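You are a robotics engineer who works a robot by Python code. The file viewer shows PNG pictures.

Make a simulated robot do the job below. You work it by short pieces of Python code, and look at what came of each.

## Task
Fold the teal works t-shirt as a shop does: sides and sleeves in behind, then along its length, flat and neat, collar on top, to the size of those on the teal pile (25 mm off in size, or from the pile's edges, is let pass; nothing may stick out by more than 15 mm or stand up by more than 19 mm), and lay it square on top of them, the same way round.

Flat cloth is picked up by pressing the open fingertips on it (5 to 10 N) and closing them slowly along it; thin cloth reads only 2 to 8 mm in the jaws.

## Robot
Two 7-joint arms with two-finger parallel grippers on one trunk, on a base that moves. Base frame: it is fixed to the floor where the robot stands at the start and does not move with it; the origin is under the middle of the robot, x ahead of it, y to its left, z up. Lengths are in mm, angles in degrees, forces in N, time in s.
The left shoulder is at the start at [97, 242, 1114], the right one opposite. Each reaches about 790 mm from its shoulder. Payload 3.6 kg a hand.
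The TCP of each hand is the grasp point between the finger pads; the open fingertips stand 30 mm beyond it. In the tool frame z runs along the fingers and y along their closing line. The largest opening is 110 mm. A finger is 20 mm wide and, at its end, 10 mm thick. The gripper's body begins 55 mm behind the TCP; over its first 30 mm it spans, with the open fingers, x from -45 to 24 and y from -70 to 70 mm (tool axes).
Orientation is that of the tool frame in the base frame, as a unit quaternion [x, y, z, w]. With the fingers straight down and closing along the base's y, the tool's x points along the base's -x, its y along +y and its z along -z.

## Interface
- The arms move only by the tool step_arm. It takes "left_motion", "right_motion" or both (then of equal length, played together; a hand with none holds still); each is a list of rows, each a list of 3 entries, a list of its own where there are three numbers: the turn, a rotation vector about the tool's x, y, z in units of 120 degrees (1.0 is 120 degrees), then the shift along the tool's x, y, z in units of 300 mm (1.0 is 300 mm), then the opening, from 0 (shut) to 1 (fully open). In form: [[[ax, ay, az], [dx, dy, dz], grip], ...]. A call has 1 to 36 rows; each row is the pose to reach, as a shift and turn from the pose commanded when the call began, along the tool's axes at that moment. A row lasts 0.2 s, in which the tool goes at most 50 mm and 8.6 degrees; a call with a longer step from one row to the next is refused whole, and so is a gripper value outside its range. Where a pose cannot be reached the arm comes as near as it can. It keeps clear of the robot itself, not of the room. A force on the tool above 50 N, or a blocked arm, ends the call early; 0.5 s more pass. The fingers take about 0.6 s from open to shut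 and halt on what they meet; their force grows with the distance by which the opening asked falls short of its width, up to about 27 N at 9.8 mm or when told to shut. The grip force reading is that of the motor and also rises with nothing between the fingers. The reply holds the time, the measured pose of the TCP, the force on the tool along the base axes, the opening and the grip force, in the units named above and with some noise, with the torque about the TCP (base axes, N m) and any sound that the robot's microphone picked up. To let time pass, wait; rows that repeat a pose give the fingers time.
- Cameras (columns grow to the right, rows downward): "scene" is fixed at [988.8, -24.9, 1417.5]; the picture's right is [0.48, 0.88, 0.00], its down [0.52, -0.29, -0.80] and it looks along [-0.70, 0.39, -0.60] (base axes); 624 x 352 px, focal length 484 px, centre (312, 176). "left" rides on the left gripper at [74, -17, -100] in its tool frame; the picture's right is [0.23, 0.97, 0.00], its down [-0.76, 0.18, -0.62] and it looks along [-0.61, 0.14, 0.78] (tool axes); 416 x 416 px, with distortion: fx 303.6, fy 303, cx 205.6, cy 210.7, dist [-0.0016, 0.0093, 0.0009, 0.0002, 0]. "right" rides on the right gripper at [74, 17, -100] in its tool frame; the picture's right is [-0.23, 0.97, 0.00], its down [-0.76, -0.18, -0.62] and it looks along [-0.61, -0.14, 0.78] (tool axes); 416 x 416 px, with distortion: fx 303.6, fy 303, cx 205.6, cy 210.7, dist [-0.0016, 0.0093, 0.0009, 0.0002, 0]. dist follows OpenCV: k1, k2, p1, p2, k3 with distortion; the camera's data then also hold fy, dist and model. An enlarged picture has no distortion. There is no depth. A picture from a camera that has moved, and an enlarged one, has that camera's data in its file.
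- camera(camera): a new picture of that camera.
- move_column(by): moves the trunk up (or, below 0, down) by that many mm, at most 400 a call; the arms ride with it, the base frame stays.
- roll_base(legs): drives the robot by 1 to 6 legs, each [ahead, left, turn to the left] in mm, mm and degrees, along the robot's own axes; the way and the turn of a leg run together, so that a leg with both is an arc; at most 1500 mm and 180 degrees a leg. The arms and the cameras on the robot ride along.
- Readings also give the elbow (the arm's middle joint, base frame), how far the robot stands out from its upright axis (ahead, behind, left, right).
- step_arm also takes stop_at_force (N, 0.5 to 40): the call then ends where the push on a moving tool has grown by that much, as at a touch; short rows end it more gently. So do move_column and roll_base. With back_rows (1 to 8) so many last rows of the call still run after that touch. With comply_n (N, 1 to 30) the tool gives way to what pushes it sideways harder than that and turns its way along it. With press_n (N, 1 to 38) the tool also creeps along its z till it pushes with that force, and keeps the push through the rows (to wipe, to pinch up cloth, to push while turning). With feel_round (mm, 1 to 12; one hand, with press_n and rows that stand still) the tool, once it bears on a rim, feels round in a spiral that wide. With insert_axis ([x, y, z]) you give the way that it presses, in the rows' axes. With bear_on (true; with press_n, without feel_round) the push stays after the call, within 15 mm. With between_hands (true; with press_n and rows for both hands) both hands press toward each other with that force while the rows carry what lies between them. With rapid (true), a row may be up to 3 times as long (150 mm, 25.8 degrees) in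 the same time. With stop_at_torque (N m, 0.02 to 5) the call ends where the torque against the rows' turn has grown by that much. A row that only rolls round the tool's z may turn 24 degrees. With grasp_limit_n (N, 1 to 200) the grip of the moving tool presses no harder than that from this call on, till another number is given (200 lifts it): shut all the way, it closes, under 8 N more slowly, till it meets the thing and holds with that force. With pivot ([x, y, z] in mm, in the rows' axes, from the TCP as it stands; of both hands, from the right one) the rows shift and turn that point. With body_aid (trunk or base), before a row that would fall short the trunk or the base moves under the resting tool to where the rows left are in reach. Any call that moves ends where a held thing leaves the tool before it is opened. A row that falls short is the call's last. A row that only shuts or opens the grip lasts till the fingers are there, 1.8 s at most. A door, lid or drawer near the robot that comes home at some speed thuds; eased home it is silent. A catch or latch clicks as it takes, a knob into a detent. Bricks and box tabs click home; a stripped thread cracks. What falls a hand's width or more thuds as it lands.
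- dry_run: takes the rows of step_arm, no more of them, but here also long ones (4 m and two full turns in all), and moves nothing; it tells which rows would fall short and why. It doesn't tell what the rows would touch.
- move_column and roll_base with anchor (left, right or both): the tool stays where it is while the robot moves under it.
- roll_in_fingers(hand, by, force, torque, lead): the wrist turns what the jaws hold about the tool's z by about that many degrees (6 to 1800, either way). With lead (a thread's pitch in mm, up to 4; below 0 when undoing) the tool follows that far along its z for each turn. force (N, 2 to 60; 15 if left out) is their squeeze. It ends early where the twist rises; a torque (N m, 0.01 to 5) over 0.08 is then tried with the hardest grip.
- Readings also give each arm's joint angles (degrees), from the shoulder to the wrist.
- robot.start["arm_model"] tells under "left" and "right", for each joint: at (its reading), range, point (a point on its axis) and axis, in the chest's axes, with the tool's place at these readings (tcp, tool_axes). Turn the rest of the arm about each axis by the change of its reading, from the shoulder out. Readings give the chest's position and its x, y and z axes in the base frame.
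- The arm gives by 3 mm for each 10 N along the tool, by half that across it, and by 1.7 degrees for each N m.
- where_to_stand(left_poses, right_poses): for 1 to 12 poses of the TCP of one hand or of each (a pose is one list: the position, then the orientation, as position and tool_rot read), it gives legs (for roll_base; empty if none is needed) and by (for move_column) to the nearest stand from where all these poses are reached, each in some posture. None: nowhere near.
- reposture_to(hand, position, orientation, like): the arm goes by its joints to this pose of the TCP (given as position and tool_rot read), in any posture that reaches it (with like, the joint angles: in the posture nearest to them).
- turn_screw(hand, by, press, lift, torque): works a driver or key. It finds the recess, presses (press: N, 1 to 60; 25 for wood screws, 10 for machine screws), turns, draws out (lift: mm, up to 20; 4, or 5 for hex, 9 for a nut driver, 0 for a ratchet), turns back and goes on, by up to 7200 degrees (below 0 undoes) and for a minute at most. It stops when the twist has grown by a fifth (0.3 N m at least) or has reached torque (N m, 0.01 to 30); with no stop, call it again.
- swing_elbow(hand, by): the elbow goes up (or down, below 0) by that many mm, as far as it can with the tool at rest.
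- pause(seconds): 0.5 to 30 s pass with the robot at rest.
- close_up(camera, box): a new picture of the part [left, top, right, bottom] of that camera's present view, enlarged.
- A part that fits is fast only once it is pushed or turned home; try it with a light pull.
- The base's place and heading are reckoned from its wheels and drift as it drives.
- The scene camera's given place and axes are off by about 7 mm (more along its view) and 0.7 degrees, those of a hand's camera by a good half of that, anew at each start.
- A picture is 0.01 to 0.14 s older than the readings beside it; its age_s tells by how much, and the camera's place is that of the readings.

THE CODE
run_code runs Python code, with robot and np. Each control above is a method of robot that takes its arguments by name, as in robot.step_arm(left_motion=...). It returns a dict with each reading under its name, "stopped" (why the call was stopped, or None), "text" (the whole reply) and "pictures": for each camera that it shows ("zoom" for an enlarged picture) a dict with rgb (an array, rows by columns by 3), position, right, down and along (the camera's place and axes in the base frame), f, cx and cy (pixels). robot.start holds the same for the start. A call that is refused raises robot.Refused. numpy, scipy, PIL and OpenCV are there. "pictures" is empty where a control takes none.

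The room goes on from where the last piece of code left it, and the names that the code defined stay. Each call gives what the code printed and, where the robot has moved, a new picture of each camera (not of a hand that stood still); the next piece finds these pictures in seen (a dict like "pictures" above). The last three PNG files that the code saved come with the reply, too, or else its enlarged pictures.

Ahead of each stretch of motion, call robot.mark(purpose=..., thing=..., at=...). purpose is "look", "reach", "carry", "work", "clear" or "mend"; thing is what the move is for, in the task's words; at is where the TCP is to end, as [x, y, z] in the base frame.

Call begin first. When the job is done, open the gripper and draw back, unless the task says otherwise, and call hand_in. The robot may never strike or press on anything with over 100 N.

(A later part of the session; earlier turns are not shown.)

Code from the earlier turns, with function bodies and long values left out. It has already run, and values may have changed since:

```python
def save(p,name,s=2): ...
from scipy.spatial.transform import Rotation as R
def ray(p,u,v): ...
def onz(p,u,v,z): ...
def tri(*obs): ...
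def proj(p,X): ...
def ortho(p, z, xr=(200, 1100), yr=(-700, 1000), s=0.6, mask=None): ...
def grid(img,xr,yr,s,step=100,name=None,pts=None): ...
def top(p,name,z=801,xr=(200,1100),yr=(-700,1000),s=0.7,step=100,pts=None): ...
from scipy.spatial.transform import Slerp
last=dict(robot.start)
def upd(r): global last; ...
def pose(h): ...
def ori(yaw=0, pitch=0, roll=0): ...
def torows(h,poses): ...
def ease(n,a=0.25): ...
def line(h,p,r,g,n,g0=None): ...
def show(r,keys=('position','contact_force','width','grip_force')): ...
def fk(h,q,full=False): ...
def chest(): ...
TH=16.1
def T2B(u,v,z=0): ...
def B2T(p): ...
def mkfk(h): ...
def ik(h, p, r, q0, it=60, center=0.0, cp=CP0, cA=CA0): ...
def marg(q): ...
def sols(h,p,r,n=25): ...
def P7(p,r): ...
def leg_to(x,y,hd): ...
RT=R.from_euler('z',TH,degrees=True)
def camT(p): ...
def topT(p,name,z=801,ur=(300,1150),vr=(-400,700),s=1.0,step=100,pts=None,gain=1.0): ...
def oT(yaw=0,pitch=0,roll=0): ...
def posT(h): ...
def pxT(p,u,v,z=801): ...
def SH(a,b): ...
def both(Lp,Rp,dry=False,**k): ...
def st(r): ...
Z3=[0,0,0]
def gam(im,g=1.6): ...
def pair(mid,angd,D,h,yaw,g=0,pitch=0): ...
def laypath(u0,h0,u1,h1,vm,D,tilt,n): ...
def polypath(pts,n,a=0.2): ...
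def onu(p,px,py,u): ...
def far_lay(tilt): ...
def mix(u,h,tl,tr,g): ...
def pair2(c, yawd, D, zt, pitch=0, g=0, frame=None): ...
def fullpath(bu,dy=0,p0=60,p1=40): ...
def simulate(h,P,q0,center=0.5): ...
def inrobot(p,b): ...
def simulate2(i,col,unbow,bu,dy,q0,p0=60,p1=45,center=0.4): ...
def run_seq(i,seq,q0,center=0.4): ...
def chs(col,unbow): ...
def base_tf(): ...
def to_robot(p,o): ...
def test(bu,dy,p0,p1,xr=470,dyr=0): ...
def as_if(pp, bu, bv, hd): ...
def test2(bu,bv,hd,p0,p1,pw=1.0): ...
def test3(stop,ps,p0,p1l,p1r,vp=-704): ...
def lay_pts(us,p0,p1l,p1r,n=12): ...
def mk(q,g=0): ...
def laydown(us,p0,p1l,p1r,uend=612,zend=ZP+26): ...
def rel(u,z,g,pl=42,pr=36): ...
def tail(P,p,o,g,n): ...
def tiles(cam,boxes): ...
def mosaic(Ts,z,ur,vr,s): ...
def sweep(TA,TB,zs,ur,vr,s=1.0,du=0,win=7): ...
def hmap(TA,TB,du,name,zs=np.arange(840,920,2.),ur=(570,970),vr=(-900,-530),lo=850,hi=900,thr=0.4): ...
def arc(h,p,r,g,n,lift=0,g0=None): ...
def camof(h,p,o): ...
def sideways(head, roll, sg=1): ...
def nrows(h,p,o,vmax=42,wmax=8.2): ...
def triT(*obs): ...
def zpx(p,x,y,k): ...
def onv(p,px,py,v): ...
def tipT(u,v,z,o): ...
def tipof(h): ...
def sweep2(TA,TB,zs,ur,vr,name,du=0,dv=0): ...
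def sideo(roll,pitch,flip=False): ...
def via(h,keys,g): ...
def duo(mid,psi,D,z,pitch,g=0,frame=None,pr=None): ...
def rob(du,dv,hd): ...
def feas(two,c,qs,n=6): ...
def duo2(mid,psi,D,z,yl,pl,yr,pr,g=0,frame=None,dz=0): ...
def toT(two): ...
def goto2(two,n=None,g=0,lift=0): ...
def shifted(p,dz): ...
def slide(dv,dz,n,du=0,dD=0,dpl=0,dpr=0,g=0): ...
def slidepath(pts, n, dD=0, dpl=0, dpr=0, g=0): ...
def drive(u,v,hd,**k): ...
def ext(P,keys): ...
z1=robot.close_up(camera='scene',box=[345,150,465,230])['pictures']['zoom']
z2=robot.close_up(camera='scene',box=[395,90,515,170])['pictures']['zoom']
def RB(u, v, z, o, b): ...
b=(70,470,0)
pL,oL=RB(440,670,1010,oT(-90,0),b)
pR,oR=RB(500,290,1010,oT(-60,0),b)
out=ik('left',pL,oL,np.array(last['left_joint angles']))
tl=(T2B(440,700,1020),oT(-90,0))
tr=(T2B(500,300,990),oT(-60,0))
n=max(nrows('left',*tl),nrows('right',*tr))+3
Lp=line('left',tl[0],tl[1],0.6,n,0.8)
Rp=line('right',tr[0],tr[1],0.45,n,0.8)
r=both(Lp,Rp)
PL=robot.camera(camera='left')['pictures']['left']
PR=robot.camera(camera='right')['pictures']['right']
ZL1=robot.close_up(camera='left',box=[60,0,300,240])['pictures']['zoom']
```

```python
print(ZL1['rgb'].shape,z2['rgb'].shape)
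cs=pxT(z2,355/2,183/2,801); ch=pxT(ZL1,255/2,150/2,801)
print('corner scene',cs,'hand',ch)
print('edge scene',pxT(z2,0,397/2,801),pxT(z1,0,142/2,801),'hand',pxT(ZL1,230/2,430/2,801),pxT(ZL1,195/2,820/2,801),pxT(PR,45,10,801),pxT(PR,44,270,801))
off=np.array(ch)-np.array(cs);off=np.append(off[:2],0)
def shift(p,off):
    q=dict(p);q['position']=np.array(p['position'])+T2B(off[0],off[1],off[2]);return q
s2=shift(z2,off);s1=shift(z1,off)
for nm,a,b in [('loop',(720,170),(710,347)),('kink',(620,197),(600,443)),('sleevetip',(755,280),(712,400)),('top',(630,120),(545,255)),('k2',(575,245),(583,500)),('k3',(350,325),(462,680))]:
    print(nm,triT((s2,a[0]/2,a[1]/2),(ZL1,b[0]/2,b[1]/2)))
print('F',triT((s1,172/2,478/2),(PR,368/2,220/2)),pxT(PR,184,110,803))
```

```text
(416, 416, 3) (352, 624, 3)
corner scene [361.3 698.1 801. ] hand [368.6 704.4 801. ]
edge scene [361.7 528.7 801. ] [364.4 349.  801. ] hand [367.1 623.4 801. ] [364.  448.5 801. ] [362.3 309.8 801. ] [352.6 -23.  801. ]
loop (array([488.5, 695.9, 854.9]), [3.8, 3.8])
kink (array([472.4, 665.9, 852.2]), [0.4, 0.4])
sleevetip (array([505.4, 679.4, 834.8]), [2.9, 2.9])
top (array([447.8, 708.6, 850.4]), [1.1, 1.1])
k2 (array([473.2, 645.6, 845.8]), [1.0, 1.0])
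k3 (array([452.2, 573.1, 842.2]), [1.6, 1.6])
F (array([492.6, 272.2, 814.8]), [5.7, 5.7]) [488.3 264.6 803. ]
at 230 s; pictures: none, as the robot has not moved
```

```python
F0=np.array(pxT(PR,184,110,810));Fh=np.array(pxT(PR,167,10,810));Fs=np.array(pxT(PR,300,87,810))
eh=(Fh-F0)[:2];eh/=np.linalg.norm(eh);es=(Fs-F0)[:2];es/=np.linalg.norm(es)
print(F0,eh,es,np.degrees(np.arctan2(es[1],es[0])))
Fc=F0[:2]+33*es+17*eh;print(Fc)
yawR=np.degrees(np.arctan2(es[1],es[0]))-90
tl=(T2B(462,688,925),oT(-100,0)); tr=(T2B(Fc[0],Fc[1],885),oT(yawR,0))
n=5
Lp=line('left',tl[0],tl[1],0.6,n,0.6); Rp=line('right',tr[0],tr[1],0.44,n,0.45)
d=both(Lp,Rp,dry=True);print(d)
if d.startswith('every'):
    r=both(Lp,Rp);st(r)
    PL2=robot.camera(camera='left')['pictures']['left'];PR2=robot.camera(camera='right')['pictures']['right']
    ZL2=robot.close_up(camera='left',box=[80,20,320,260])['pictures']['zoom']
    save(gam(ZL2['rgb']),'zl.png',2)
    zs=robot.close_up(camera='scene',box=[405,55,515,155])['pictures']['zoom'];save(gam(zs['rgb']),'zs.png',2)
```

```text
[488.  267.2 810. ] [-0.40519836  0.9142288 ] [0.88128435 0.47258638] 28.202315770799057
[510.19401152 298.33724022]
every row is in reach
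t 231.4 stopped None
  left [461.8 688.2 924.9] F [-0.2 -0.3  0.2] w 68.0 g 0.0 [  82.   51.  -66.  124.  131. -130.   18.]
  right [511.1 299.3 885. ] F [0.1 0.2 0.1] w 47.5 g 0.0 [ 101.   43.  -96.  110. -124.  101.  -82.]
at 231 s; pictures: scene, right, left, zl.png, zs.png
```

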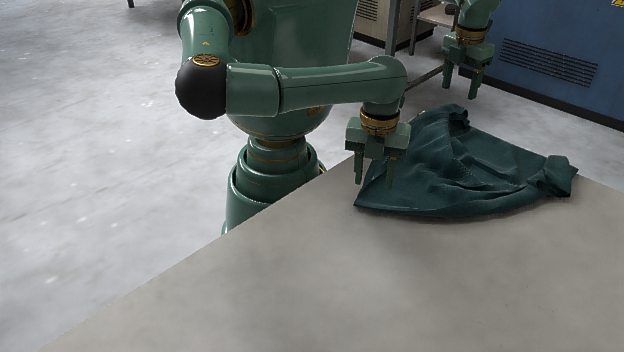

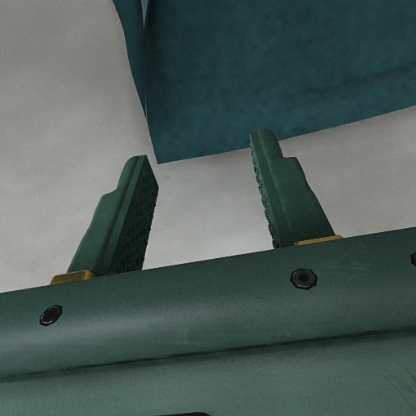

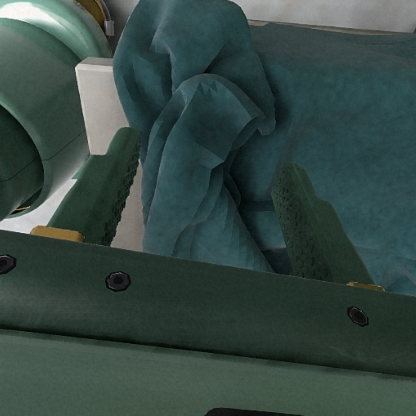

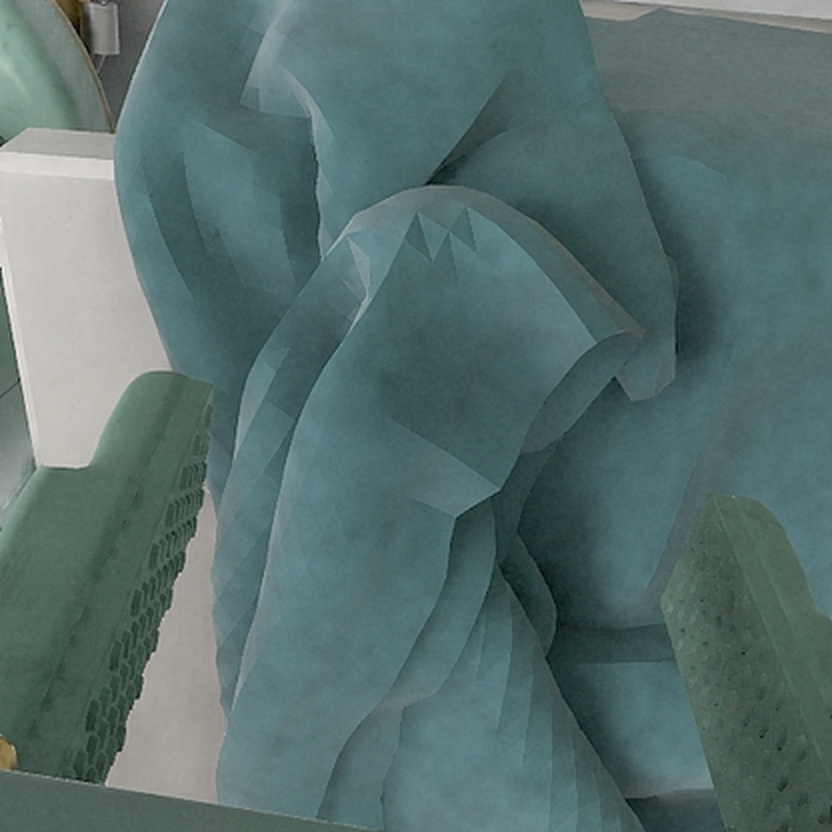

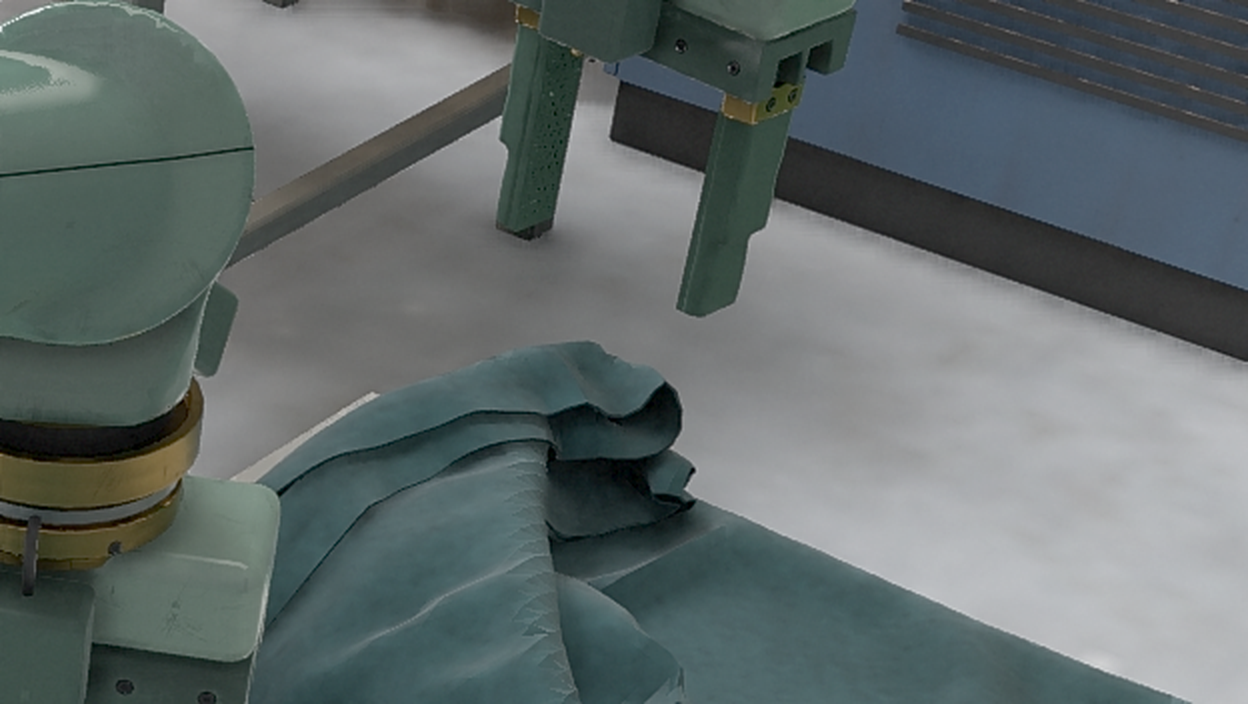

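```python
for nm,a,b in [('loop',(710,347),(642,332)),('kink',(600,443),(499,490)),('kink2',(566,459),(456,516)),('sleevetip',(696,403),(634,400)),('tri1',(587,273),(428,261)),('tri2',(615,270),(470,255)),('curl',(537,290),(366,288)),('sl crease',(456,140),(240,105)),('sl2',(422,147),(201,124)),('slfold',(583,223),(428,181)),('corner',(255,150),(2,152)),('k3',(492,605),(402,706))]:
    print(nm,triT((ZL1,a[0]/2,a[1]/2),(ZL2,b[0]/2,b[1]/2)))
print(triT((PR,184,110),(PR2,159,163)))
print(hmap(PL if False else [ZL1],[ZL2],0,'h.png',zs=np.arange(795,875,1.5),ur=(380,560),vr=(600,760),lo=800,hi=865) is None)
```

```text
loop (array([497.4, 692.1, 837. ]), [0.8, 0.8])
kink (array([473.6, 664.6, 849.2]), [0.3, 0.3])
kink2 (array([466. , 657.5, 847.4]), [0.2, 0.2])
sleevetip (array([501.7, 672.7, 824.4]), [0.2, 0.2])
tri1 (array([458.5, 705.3, 845.8]), [0.0, 0.0])
tri2 (array([465. , 707.5, 847.3]), [0.5, 0.5])
curl (array([447.9, 696.6, 836.7]), [0.5, 0.5])
sl crease (array([420.9, 718. , 797.9]), [0.4, 0.4])
sl2 (array([412.2, 713.4, 793.2]), [0.5, 0.5])
slfold (array([458.1, 709.5, 813.7]), [0.1, 0.1])
corner (array([363.4, 699.1, 771.4]), [1.0, 1.0])
k3 (array([456.9, 605. , 844.2]), [0.3, 0.3])
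(array([488. , 266.4, 807.9]), [0.1, 0.1])
False
at 231 s; pictures: h.png
```

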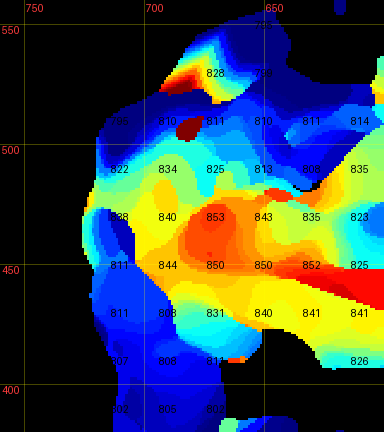

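```python
tl=(T2B(468,691,860),oT(-105,0)); tr=(T2B(Fc[0],Fc[1],841),oT(yawR,0))
Lp=line('left',tl[0],tl[1],0.6,4,0.6); Rp=line('right',tr[0],tr[1],0.44,4,0.44)
for g in (0.45,0.3,0.15,0,0): Lp.append((tl[0],tl[1],g));Rp.append((tr[0],tr[1],0.44))
r=both(Lp,Rp);st(r)
def pinch(hs,g0=0.44,press=7,still=7,seq=(0.34,0.26,0.18,0.10,0,0)):
    rows=[[Z3,Z3,g0]]*still+[[Z3,Z3,g] for g in seq]
    r=robot.step_arm(press_n=press,**{h+'_motion':rows for h in hs});upd(r);st(r);return r
robot.mark(purpose='reach',thing='far hem corner of the teal works t-shirt',at=[float(x) for x in T2B(Fc[0],Fc[1],831)])
pinch(['right'])
zs=robot.close_up(camera='scene',box=[405,70,515,150])['pictures']['zoom'];save(gam(zs['rgb']),'zs.png',2)
```

```text
t 235.3 stopped None
  left [467.6 690.9 860.3] F [-0.1 -0.5  0. ] w 5.4 g 26.6 [  68.   49.  -62.  122.  117. -128.    7.]
  right [509.6 297.5 841.3] F [ 0.1 -0.   0.1] w 47.5 g 0.1 [  96.   42.  -98.  109. -128.   96.  -80.]
t 239.9 stopped None
  left [467.3 691.1 860.5] F [-0.1 -0.3  0.1] w 5.4 g 26.3 [  68.   49.  -62.  122.  117. -128.    7.]
  right [509.9 297.8 831.4] F [0.3 0.8 5.9] w 4.3 g 27.3 [  95.   42.  -98.  108. -128.   95.  -80.]
at 240 s; pictures: scene, right, left, zs.png
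```

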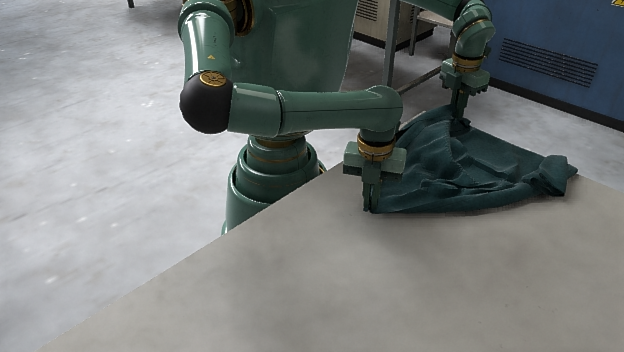

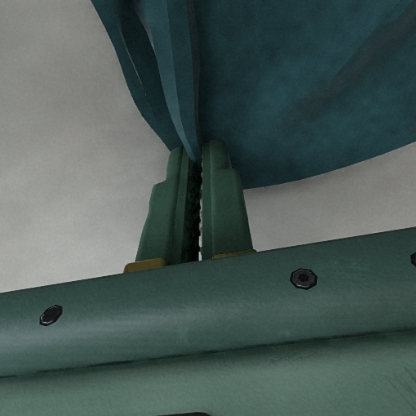

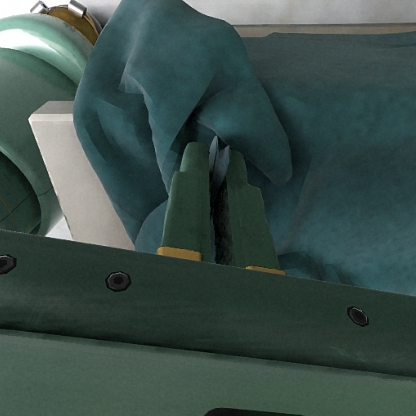

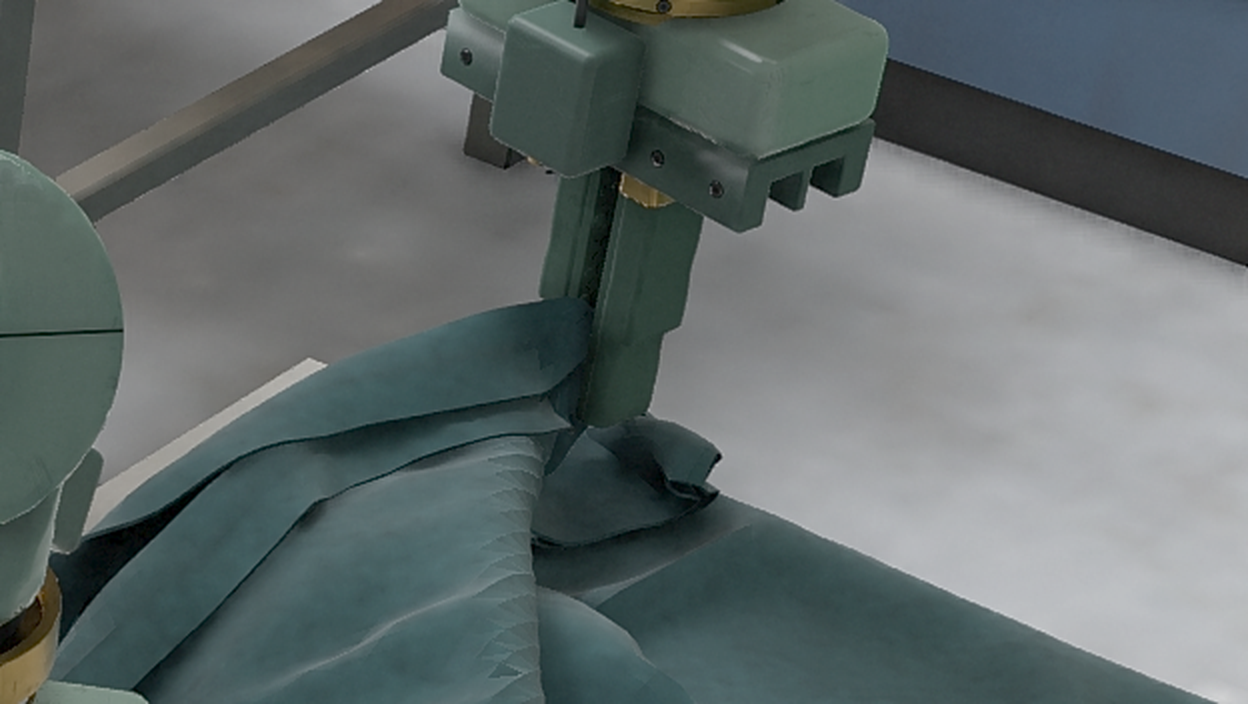

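```python
def cur_base():
    x,y,h=last['robot x, y, heading'];b=B2T([x,y,0]);return (b[0],b[1],h-TH)
def AS(u,v,z,o,b):   # table pose as seen from base b -> base-frame pose for the present base
    p,oo=RB(u,v,z,o,b);c=cur_base();Rz=R.from_euler('z',c[2],degrees=True)
    q=Rz.apply([p[0],p[1],0]);return T2B(c[0]+q[0],c[1]+q[1],z),RT*Rz*oo
def path2(keysL,keysR,n,gl=0,gr=0):
    out=[]
    for h,keys,g in (('left',keysL,gl),('right',keysR,gr)):
        if keys is None: out.append(None);continue
        p0,o0=pose(h);ps=np.array([p0]+[k[0] for k in keys]);os_=R.concatenate([o0]+[k[1] for k in keys])
        ts=np.linspace(0,1,len(ps));s=np.clip(ease(n),0,1)
        from scipy.interpolate import CubicSpline
        pp=CubicSpline(ts,ps,bc_type='natural')(s) if len(ps)>2 else ps[0]+np.outer(s,ps[1]-ps[0])
        oo=Slerp(ts,os_)(s)
        out.append([(pp[i],oo[i],g) for i in range(len(s))])
    return out
print(ease(5))
bH=(120,470,52)
tl=AS(400,770,1125,oT(0,0),bH);tr=AS(850,770,1125,oT(0,28),bH)
print(B2T(tl[0]),B2T(tr[0]))
ml=(T2B(460,610,1020),oT(-82,0));mr=(T2B(600,205,1010),oT(-57,14))
Lp,Rp=path2([ml,tl],[mr,tr],16)
print([round(np.linalg.norm(a[0]-b_[0])) for a,b_ in zip(Lp,Rp)])
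print(both(Lp,Rp,dry=True))
```

```text
[0.12896825 0.37599206 0.62400794 0.87103175 1.        ]
[ 437.41684165  439.3356957  1125.        ] [ 710.73596952   81.84911646 1125.        ]
[398, 401, 405, 410, 416, 421, 425, 429, 431, 434, 436, 439, 443, 446, 449, 450]
every row is in reach
at 240 s; pictures: scene
```

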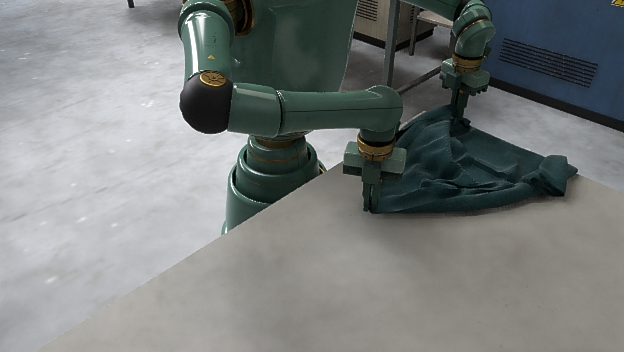

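```python
tr=AS(836,770,1122,oT(0,28),bH)
Lp,Rp=path2([ml,tl],[mr,tr],14)
Lq=Lp+[(AS(400,770,840,oT(0,0),bH)+(0,))];Rq=Rp+[(AS(836,770,835,oT(0,28),bH)+(0,))]
d=both(Lq,Rq,dry=True);print(d)
if d.startswith('every'):
    robot.mark(purpose='mend',thing='teal works t-shirt',at=[float(x) for x in tl[0]+np.array([0,0,400])])
    r=both(Lp,Rp);st(r)
    if not r['stopped']:
        r=robot.move_column(by=400);upd(r);st(r)
```

```text
every row is in reach
t 243.4 stopped None
  left [ 438.2  438.9 1125.3] F [ 0.9 -1.6 -0.5] w 5.4 g 26.2 [ 130.    6.  -84.   91.  159. -120.   77.]
  right [ 701.8   93.1 1118.9] F [-1.4  2.1 -0.4] w 4.0 g 27.0 [ 131.   33. -112.   57. -129.  109. -143.]
t 246.1 stopped None
  left [ 439.8  438.8 1275.4] F [ 0.9 -2.1 -0.9] w 5.4 g 26.7 [ 121.    4.  -85.   81.  158. -124.   71.]
  right [ 702.9   92.  1268.5] F [-1.3  1.8 -0.1] w 4.0 g 26.9 [ 116.   18. -113.   25. -123.  104. -156.]
at 246 s; pictures: scene, right, left
```

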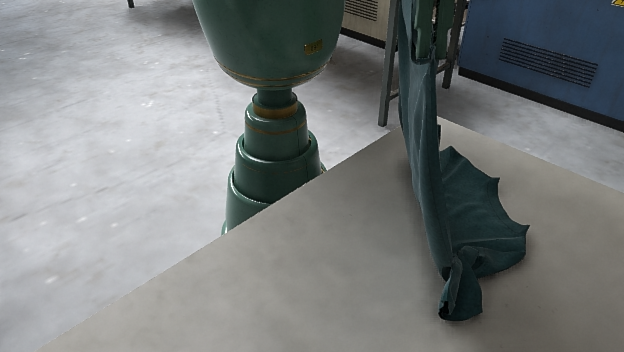

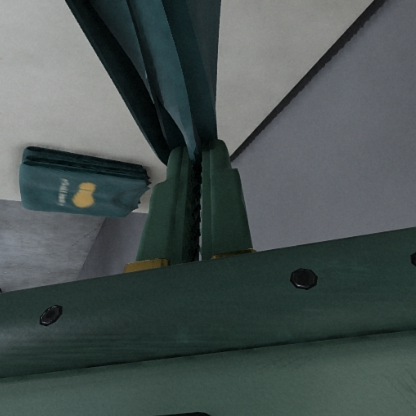

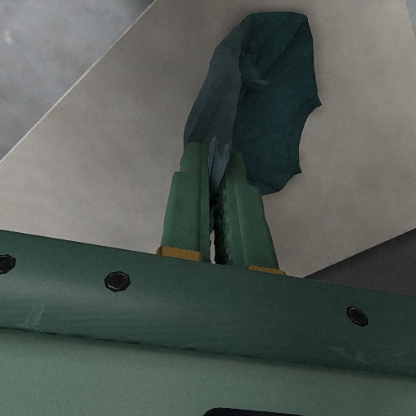

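```python
print(r['text'])
```

```text
t: 246.1
left_position: [300.9, 543.6, 1275.4]
left_tool_rot: [0.315, 0.949, -0.001, 0.0]
left_contact_force: [1.5, -1.8, -0.9]
left_moment: [0.07, -0.07, -0.06]
left_width: 5.4
left_grip_force: 26.7
left_joint angles: [120.7, 4.2, -85.4, 80.7, 158.0, -124.0, 70.9]
left_elbow: [152.9, 785.8, 1405.0]
right_position: [649.8, 283.3, 1268.5]
right_tool_rot: [0.305, 0.921, -0.078, 0.231]
right_contact_force: [-1.8, 1.4, -0.1]
right_moment: [0.07, 0.1, -0.01]
right_width: 4.0
right_grip_force: 26.9
right_joint angles: [116.4, 17.9, -113.3, 25.4, -123.0, 104.2, -156.5]
right_elbow: [305.9, 260.9, 1367.9]
right hand out of reach, approached as far as the arm can: row 1
trunk travel left (down, up): [-383.0, 380.0]
robot x, y, heading: [-105.0, 468.8, 15.5]
stands out: [720.0, 320.0, 300.0, 410.0]
chest position: [-72.4, 479.0, 1267.7]
chest axes: [[0.96, 0.2664, -0.086], [-0.2673, 0.9636, 0.0004], [0.083, 0.0226, 0.9963]]
at 246 s; pictures: none, as the robot has not moved
```

```python
zs=robot.close_up(camera='scene',box=[320,110,624,340])['pictures']['zoom'];save(gam(zs['rgb']),'zs.png',2)
zl=robot.close_up(camera='left',box=[160,0,340,200])['pictures']['zoom'];save(gam(zl['rgb']),'zl.png',2)
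zr=robot.close_up(camera='right',box=[50,0,260,210])['pictures']['zoom'];save(gam(zr['rgb']),'zr.png',2)
```

```text
at 248 s; pictures: zs.png, zl.png, zr.png
```

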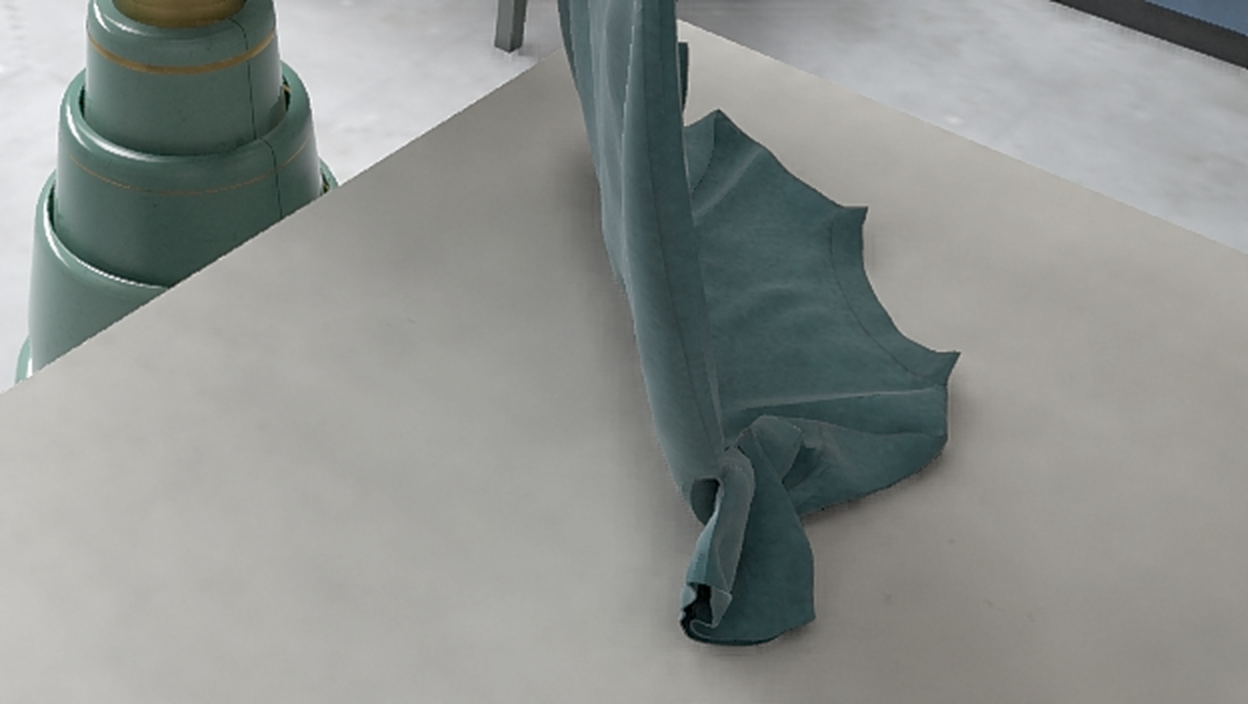

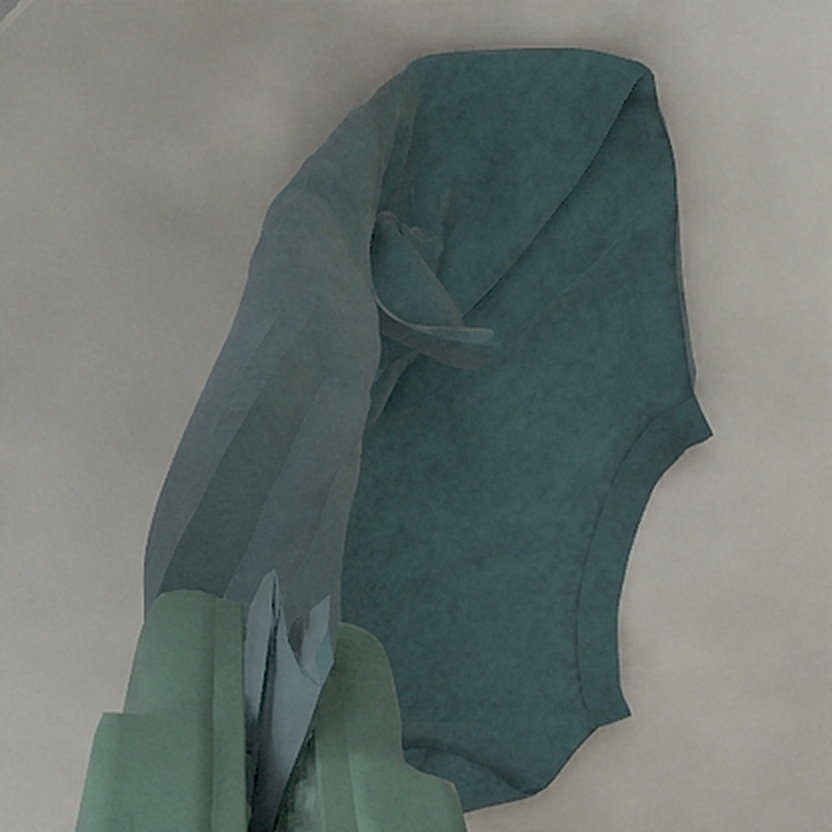

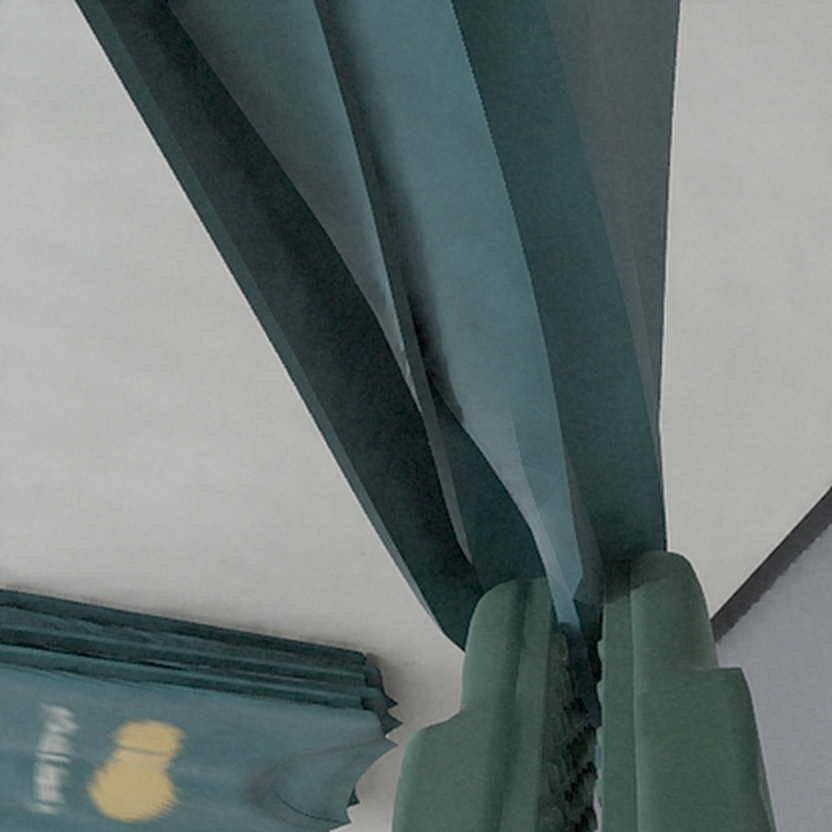

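```python
pl,ol=pose('left');pr,or_=pose('right')
sh=T2B(-95,35,20)
Lp=line('left',pl+sh,ol,0,5);Rp=line('right',pr+sh,or_,0,5)
d=both(Lp,Rp,dry=True);print(d)
if d.startswith('every'):
    r=both(Lp,Rp);st(r)
    r=robot.move_column(by=240);upd(r);st(r);print([l for l in r['text'].split('\n') if 'reach' in l or 'chest' in l or 'trunk' in l])
```

```text
left hand would fall short: row 5 (row 5: joint 5 at its end (1 is at the shoulder); short by 5.0 mm and 0.0 degrees; another posture of the arm reaches the last pose; with body_aid the robot looks for a place from which the rows are in reach)
at 248 s; pictures: scene
```

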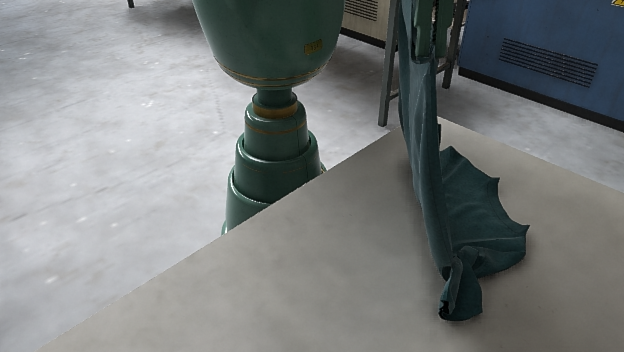

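```python
ol2=oT(-52,15)
Lp=line('left',pl+sh-(ol2.apply([0,0,30])-ol.apply([0,0,30])),ol2,0,5);Rp=line('right',pr+sh,or_,0,5)
d=both(Lp,Rp,dry=True);print(d)
if d.startswith('every'):
    r=both(Lp,Rp);st(r)
    r=robot.move_column(by=240);upd(r);st(r);print([l for l in r['text'].split('\n') if 'reach' in l or 'chest' in l or 'trunk' in l])
```

```text
every row is in reach
t 249.1 stopped None
  left [ 338.4  480.2 1295.2] F [ 1.7 -2.7 -1.1] w 5.4 g 26.0 [ 123.   20.  -75.  116.  148. -108.   85.]
  right [ 606.9  127.5 1291. ] F [-1.4  2.2 -0.2] w 4.0 g 27.0 [ 130.   38. -113.   75. -130.  115. -135.]
t 252.8 stopped None
  left [ 337.8  479.9 1534.9] F [ 1.6 -2.7 -1.3] w 5.4 g 26.6 [129.  21. -89. 112. 148. -94.  69.]
  right [ 607.6  127.9 1529.8] F [-1.5  2.3 -0.5] w 4.0 g 26.8 [ 129.   30. -126.   65. -114.  104. -135.]
['trunk travel left (down, up): [-623.0, 140.0]', 'chest position: [-101.3, 471.5, 1509.9]', 'chest axes: [[0.9636, 0.2673, -0.0054], [-0.2673, 0.9636, 0.0001], [0.0052, 0.0014, 1.0]]']
at 253 s; pictures: scene, right, left
```

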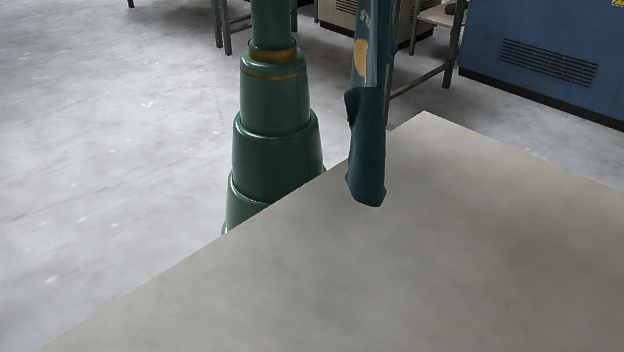

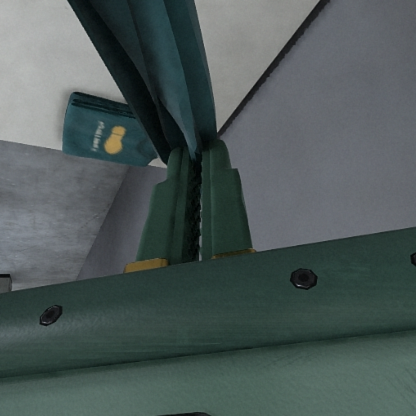

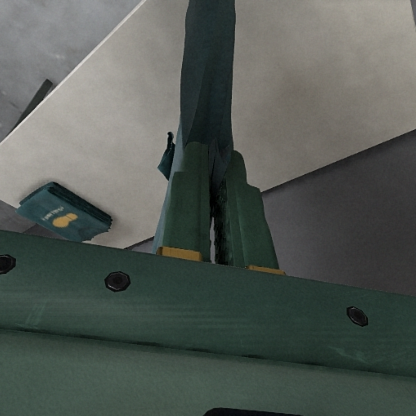

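```python
drive(98,520,52)
zs=robot.close_up(camera='scene',box=[320,0,624,172])['pictures']['zoom'];save(gam(zs['rgb']),'zs.png',2)
```

```text
t 256.7 stopped None
  left [ 286.9  764.2 1535.8] F [ 2.6 -0.6 -1.2] w 5.4 g 26.0 [129.  21. -89. 112. 148. -94.  69.]
  right [ 729.6  765.3 1531.1] F [-2.4 -0.1 -0.4] w 4.0 g 27.2 [ 129.   30. -126.   65. -114.  104. -135.]
 base [ 98. 520.   0.] 52.3 [ 294.6  764.4 1506.8] [ 743.7  765.1 1504.6]
at 257 s; pictures: scene, right, left, zs.png
```

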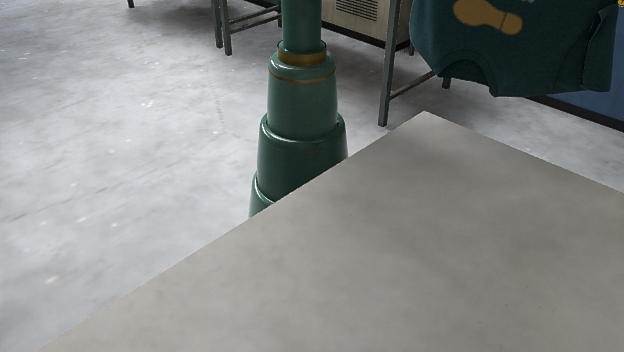

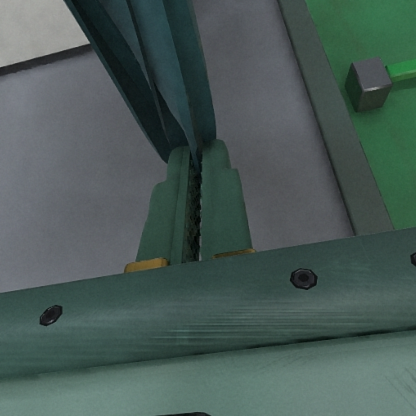

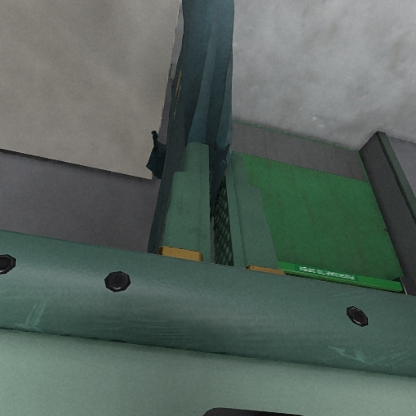

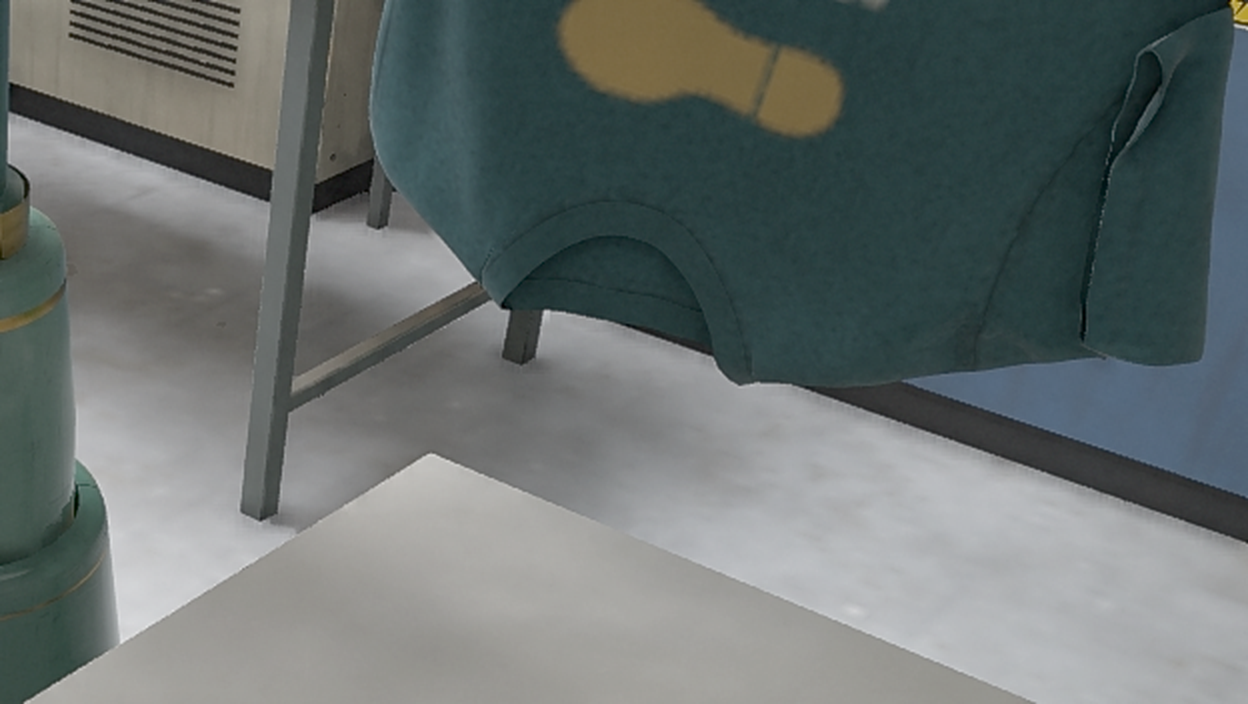

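```python
for nm,p_ in [('collar near',(503,308)),('collar far',(742,384)),('shoulder seam far',(972,368)),('sleeve bend',(1202,358)),('near bend',(380,180))]:
    print(nm,onv(zs,p_[0]/2,p_[1]/2,759))
robot.mark(purpose='mend',thing='teal works t-shirt',at=[float(x) for x in T2B(400,90,840)])
r=robot.move_column(by=-240);upd(r);st(r);print([l for l in r['text'].split('\n') if 'reach' in l or 'chest pos' in l or 'trunk' in l])
pl,ol=pose('left');pr,or_=pose('right')
sh=T2B(78,35,-130)
Lp=line('left',pl+sh,ol,0,6);Rp=line('right',pr+sh,or_,0,6)
d=both(Lp,Rp,dry=True);print(d)
```

```text
collar near [360.4 759.  880.8]
collar far [521.6 759.  885.7]
shoulder seam far [640.8 759.  938. ]
sleeve bend [742.2 759.  979.2]
near bend [258.  759.  936.1]
t 260.6 stopped None
  left [ 287.2  764.6 1296.3] F [ 2.4 -0.6 -1.1] w 5.4 g 26.0 [137.  21. -89. 116. 150. -92.  71.]
  right [ 729.1  765.9 1291.9] F [-2.3 -0.1 -0.5] w 4.0 g 26.7 [ 139.   32. -131.   74. -112.  102. -130.]
['trunk travel left (down, up): [-383.0, 380.0]', 'chest position: [-37.3, 556.6, 1269.8]']
every row is in reach
at 261 s; pictures: scene, right, left
```

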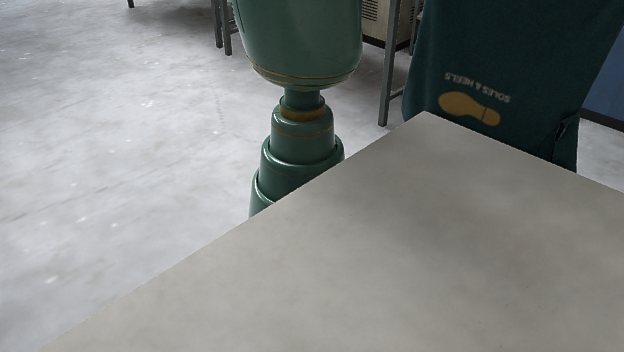

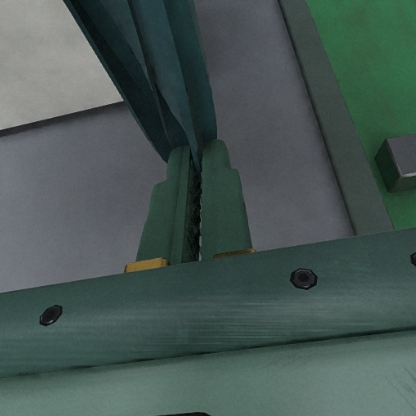

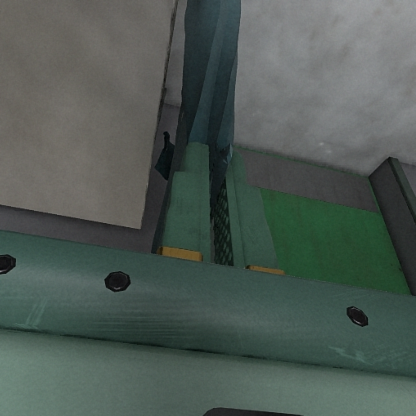

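```python
PL=seen['left'];PR=seen['right'];PS=seen['scene']
print(pxT(PL,141,229,801),pxT(PL,175,0,801),pxT(PL,0,206,801),pxT(PR,122,101,801),pxT(PR,0,129,801))
print('scene end edge',pxT(PS,424,111.5,801),pxT(PS,622,192,801))
zs=robot.close_up(camera='scene',box=[320,0,624,172])['pictures']['zoom'];save(gam(zs['rgb']),'zs.png',2)
for nm,p_ in [('text l',(443,75)),('text r',(511,99)),('near edge top',(425,0)),('near edge',(402,105)),('far edge',(624,15)),('far',(579,110))]:
    print(nm,onv(PS,p_[0],p_[1],760))
```

```text
[1114.2  702.   801. ] [394.7 709.2 801. ] [1124.4  240.8  801. ] [1127.4  529.1  801. ] [1123.7  203.   801. ]
scene end edge [362.7 694.2 801. ] [842.6 698.4 801. ]
text l [362.6 760.  881.9]
text r [549.2 760.  881.8]
near edge top [ 278.8  760.  1053.9]
near edge [250.1 760.  752.2]
far edge [ 713.3  760.  1118. ]
far [697.4 760.  910.1]
at 262 s; pictures: zs.png
```

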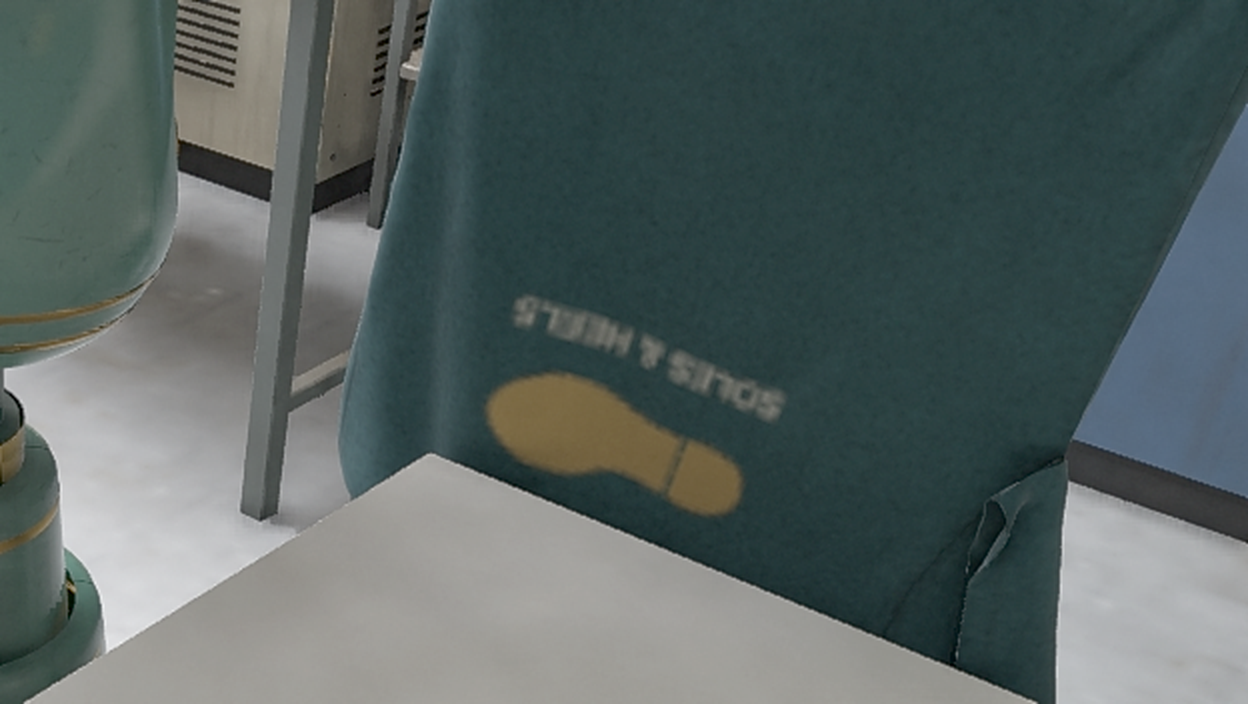

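```python
Lp=line('left',pl+T2B(78,35,-160),ol,0,6);Rp=line('right',pr+T2B(78,35,-132),or_,0,6)
d=both(Lp,Rp,dry=True);print(d)
if d.startswith('every'):
    r=both(Lp,Rp);st(r)
    r=robot.move_column(by=-150);upd(r);st(r);print([l for l in r['text'].split('\n') if 'reach' in l or 'chest pos' in l or 'trunk' in l])
    zs=robot.close_up(camera='scene',box=[320,0,624,172])['pictures']['zoom'];save(gam(zs['rgb']),'zs.png',2)
```

```text
every row is in reach
t 263.4 stopped None
  left [ 364.8  799.4 1135. ] F [ 2.7 -0.4 -0.8] w 5.4 g 26.1 [ 116.   13. -101.  111.  118.  -79.   68.]
  right [ 806.3  801.9 1158.6] F [-2.3  0.  -0.5] w 4.0 g 27.1 [ 116.   30. -125.   55. -114.   88. -130.]
t 265.9 stopped None
  left [365.1 799.7 986.1] F [ 2.1 -0.5 -0.8] w 5.4 g 26.2 [ 128.   12. -102.  119.  118.  -75.   76.]
  right [ 806.3  801.9 1009.9] F [-2.3 -0.1 -0.9] w 4.0 g 26.8 [ 130.   38. -127.   74. -119.   90. -121.]
['trunk travel left (down, up): [-233.0, 530.0]', 'chest position: [-20.1, 600.3, 1120.4]']
at 266 s; pictures: scene, right, left, zs.png
```

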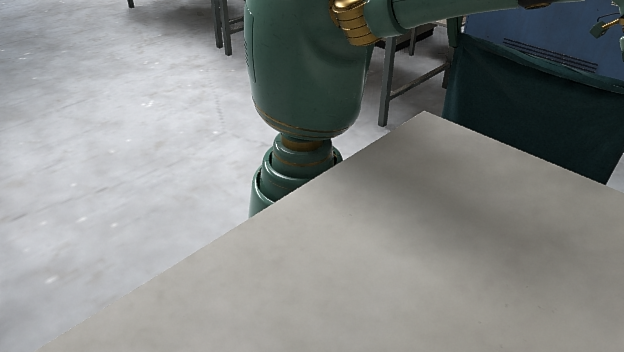

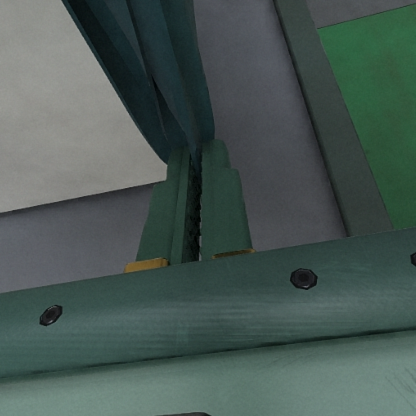

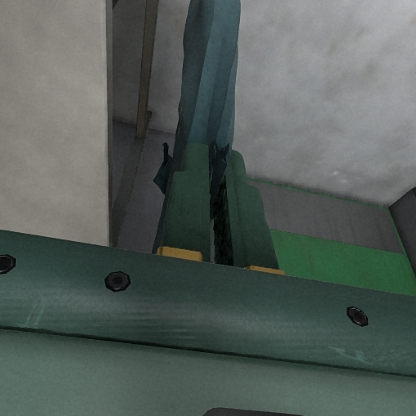

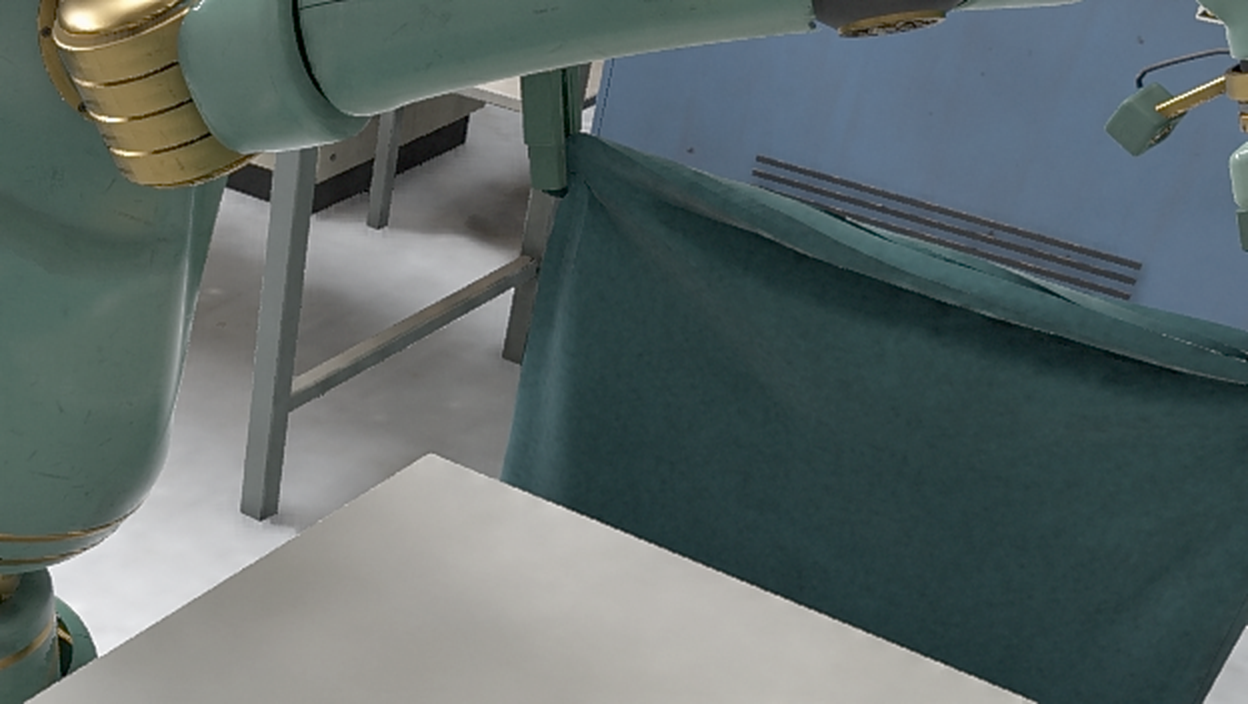

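```python
def legs_for(seq):
    x,y,h=last['robot x, y, heading'];keep=list(last['robot x, y, heading']);L=[]
    for (u,v,hd) in seq:
        p=T2B(u,v,0);L.append(leg_to(p[0],p[1],hd+TH));last['robot x, y, heading']=[p[0],p[1],hd+TH]
    last['robot x, y, heading']=keep
    return L
L=legs_for([(113,470,49.3),(113,-30,49.3)]);print(L)
```

```text
[[-29.72596062949169, -43.4823404561374, -3.0], [-379.06716809882613, -326.0492019151961, 0.0]]
at 266 s; pictures: none, as the robot has not moved
```

```python
r=robot.roll_base(legs=L);upd(r);st(r);print(cur_base(),tipof('left'),tipof('right'))
PS=robot.camera(camera='scene')['pictures']['scene']
topT(PS,'top.png',803,(300,1050),(0,800),1.1,50,gain=1.6)
```

```text
t 271.5 stopped None
  left [393.5 224.4 985.3] F [ 2.3 -0.3 -0.6] w 5.4 g 26.2 [ 128.   12. -102.  119.  118.  -75.   76.]
  right [ 834.3  203.3 1008.9] F [-1.9  0.1 -0.5] w 4.0 g 26.8 [ 130.   38. -127.   74. -119.   90. -121.]
(np.float64(112.19040627434077), np.float64(-37.89845300270654), 49.4) [401.2 224.  956.3] [848.4 202.2 982.4]
at 272 s; pictures: scene, right, left, top.png
```

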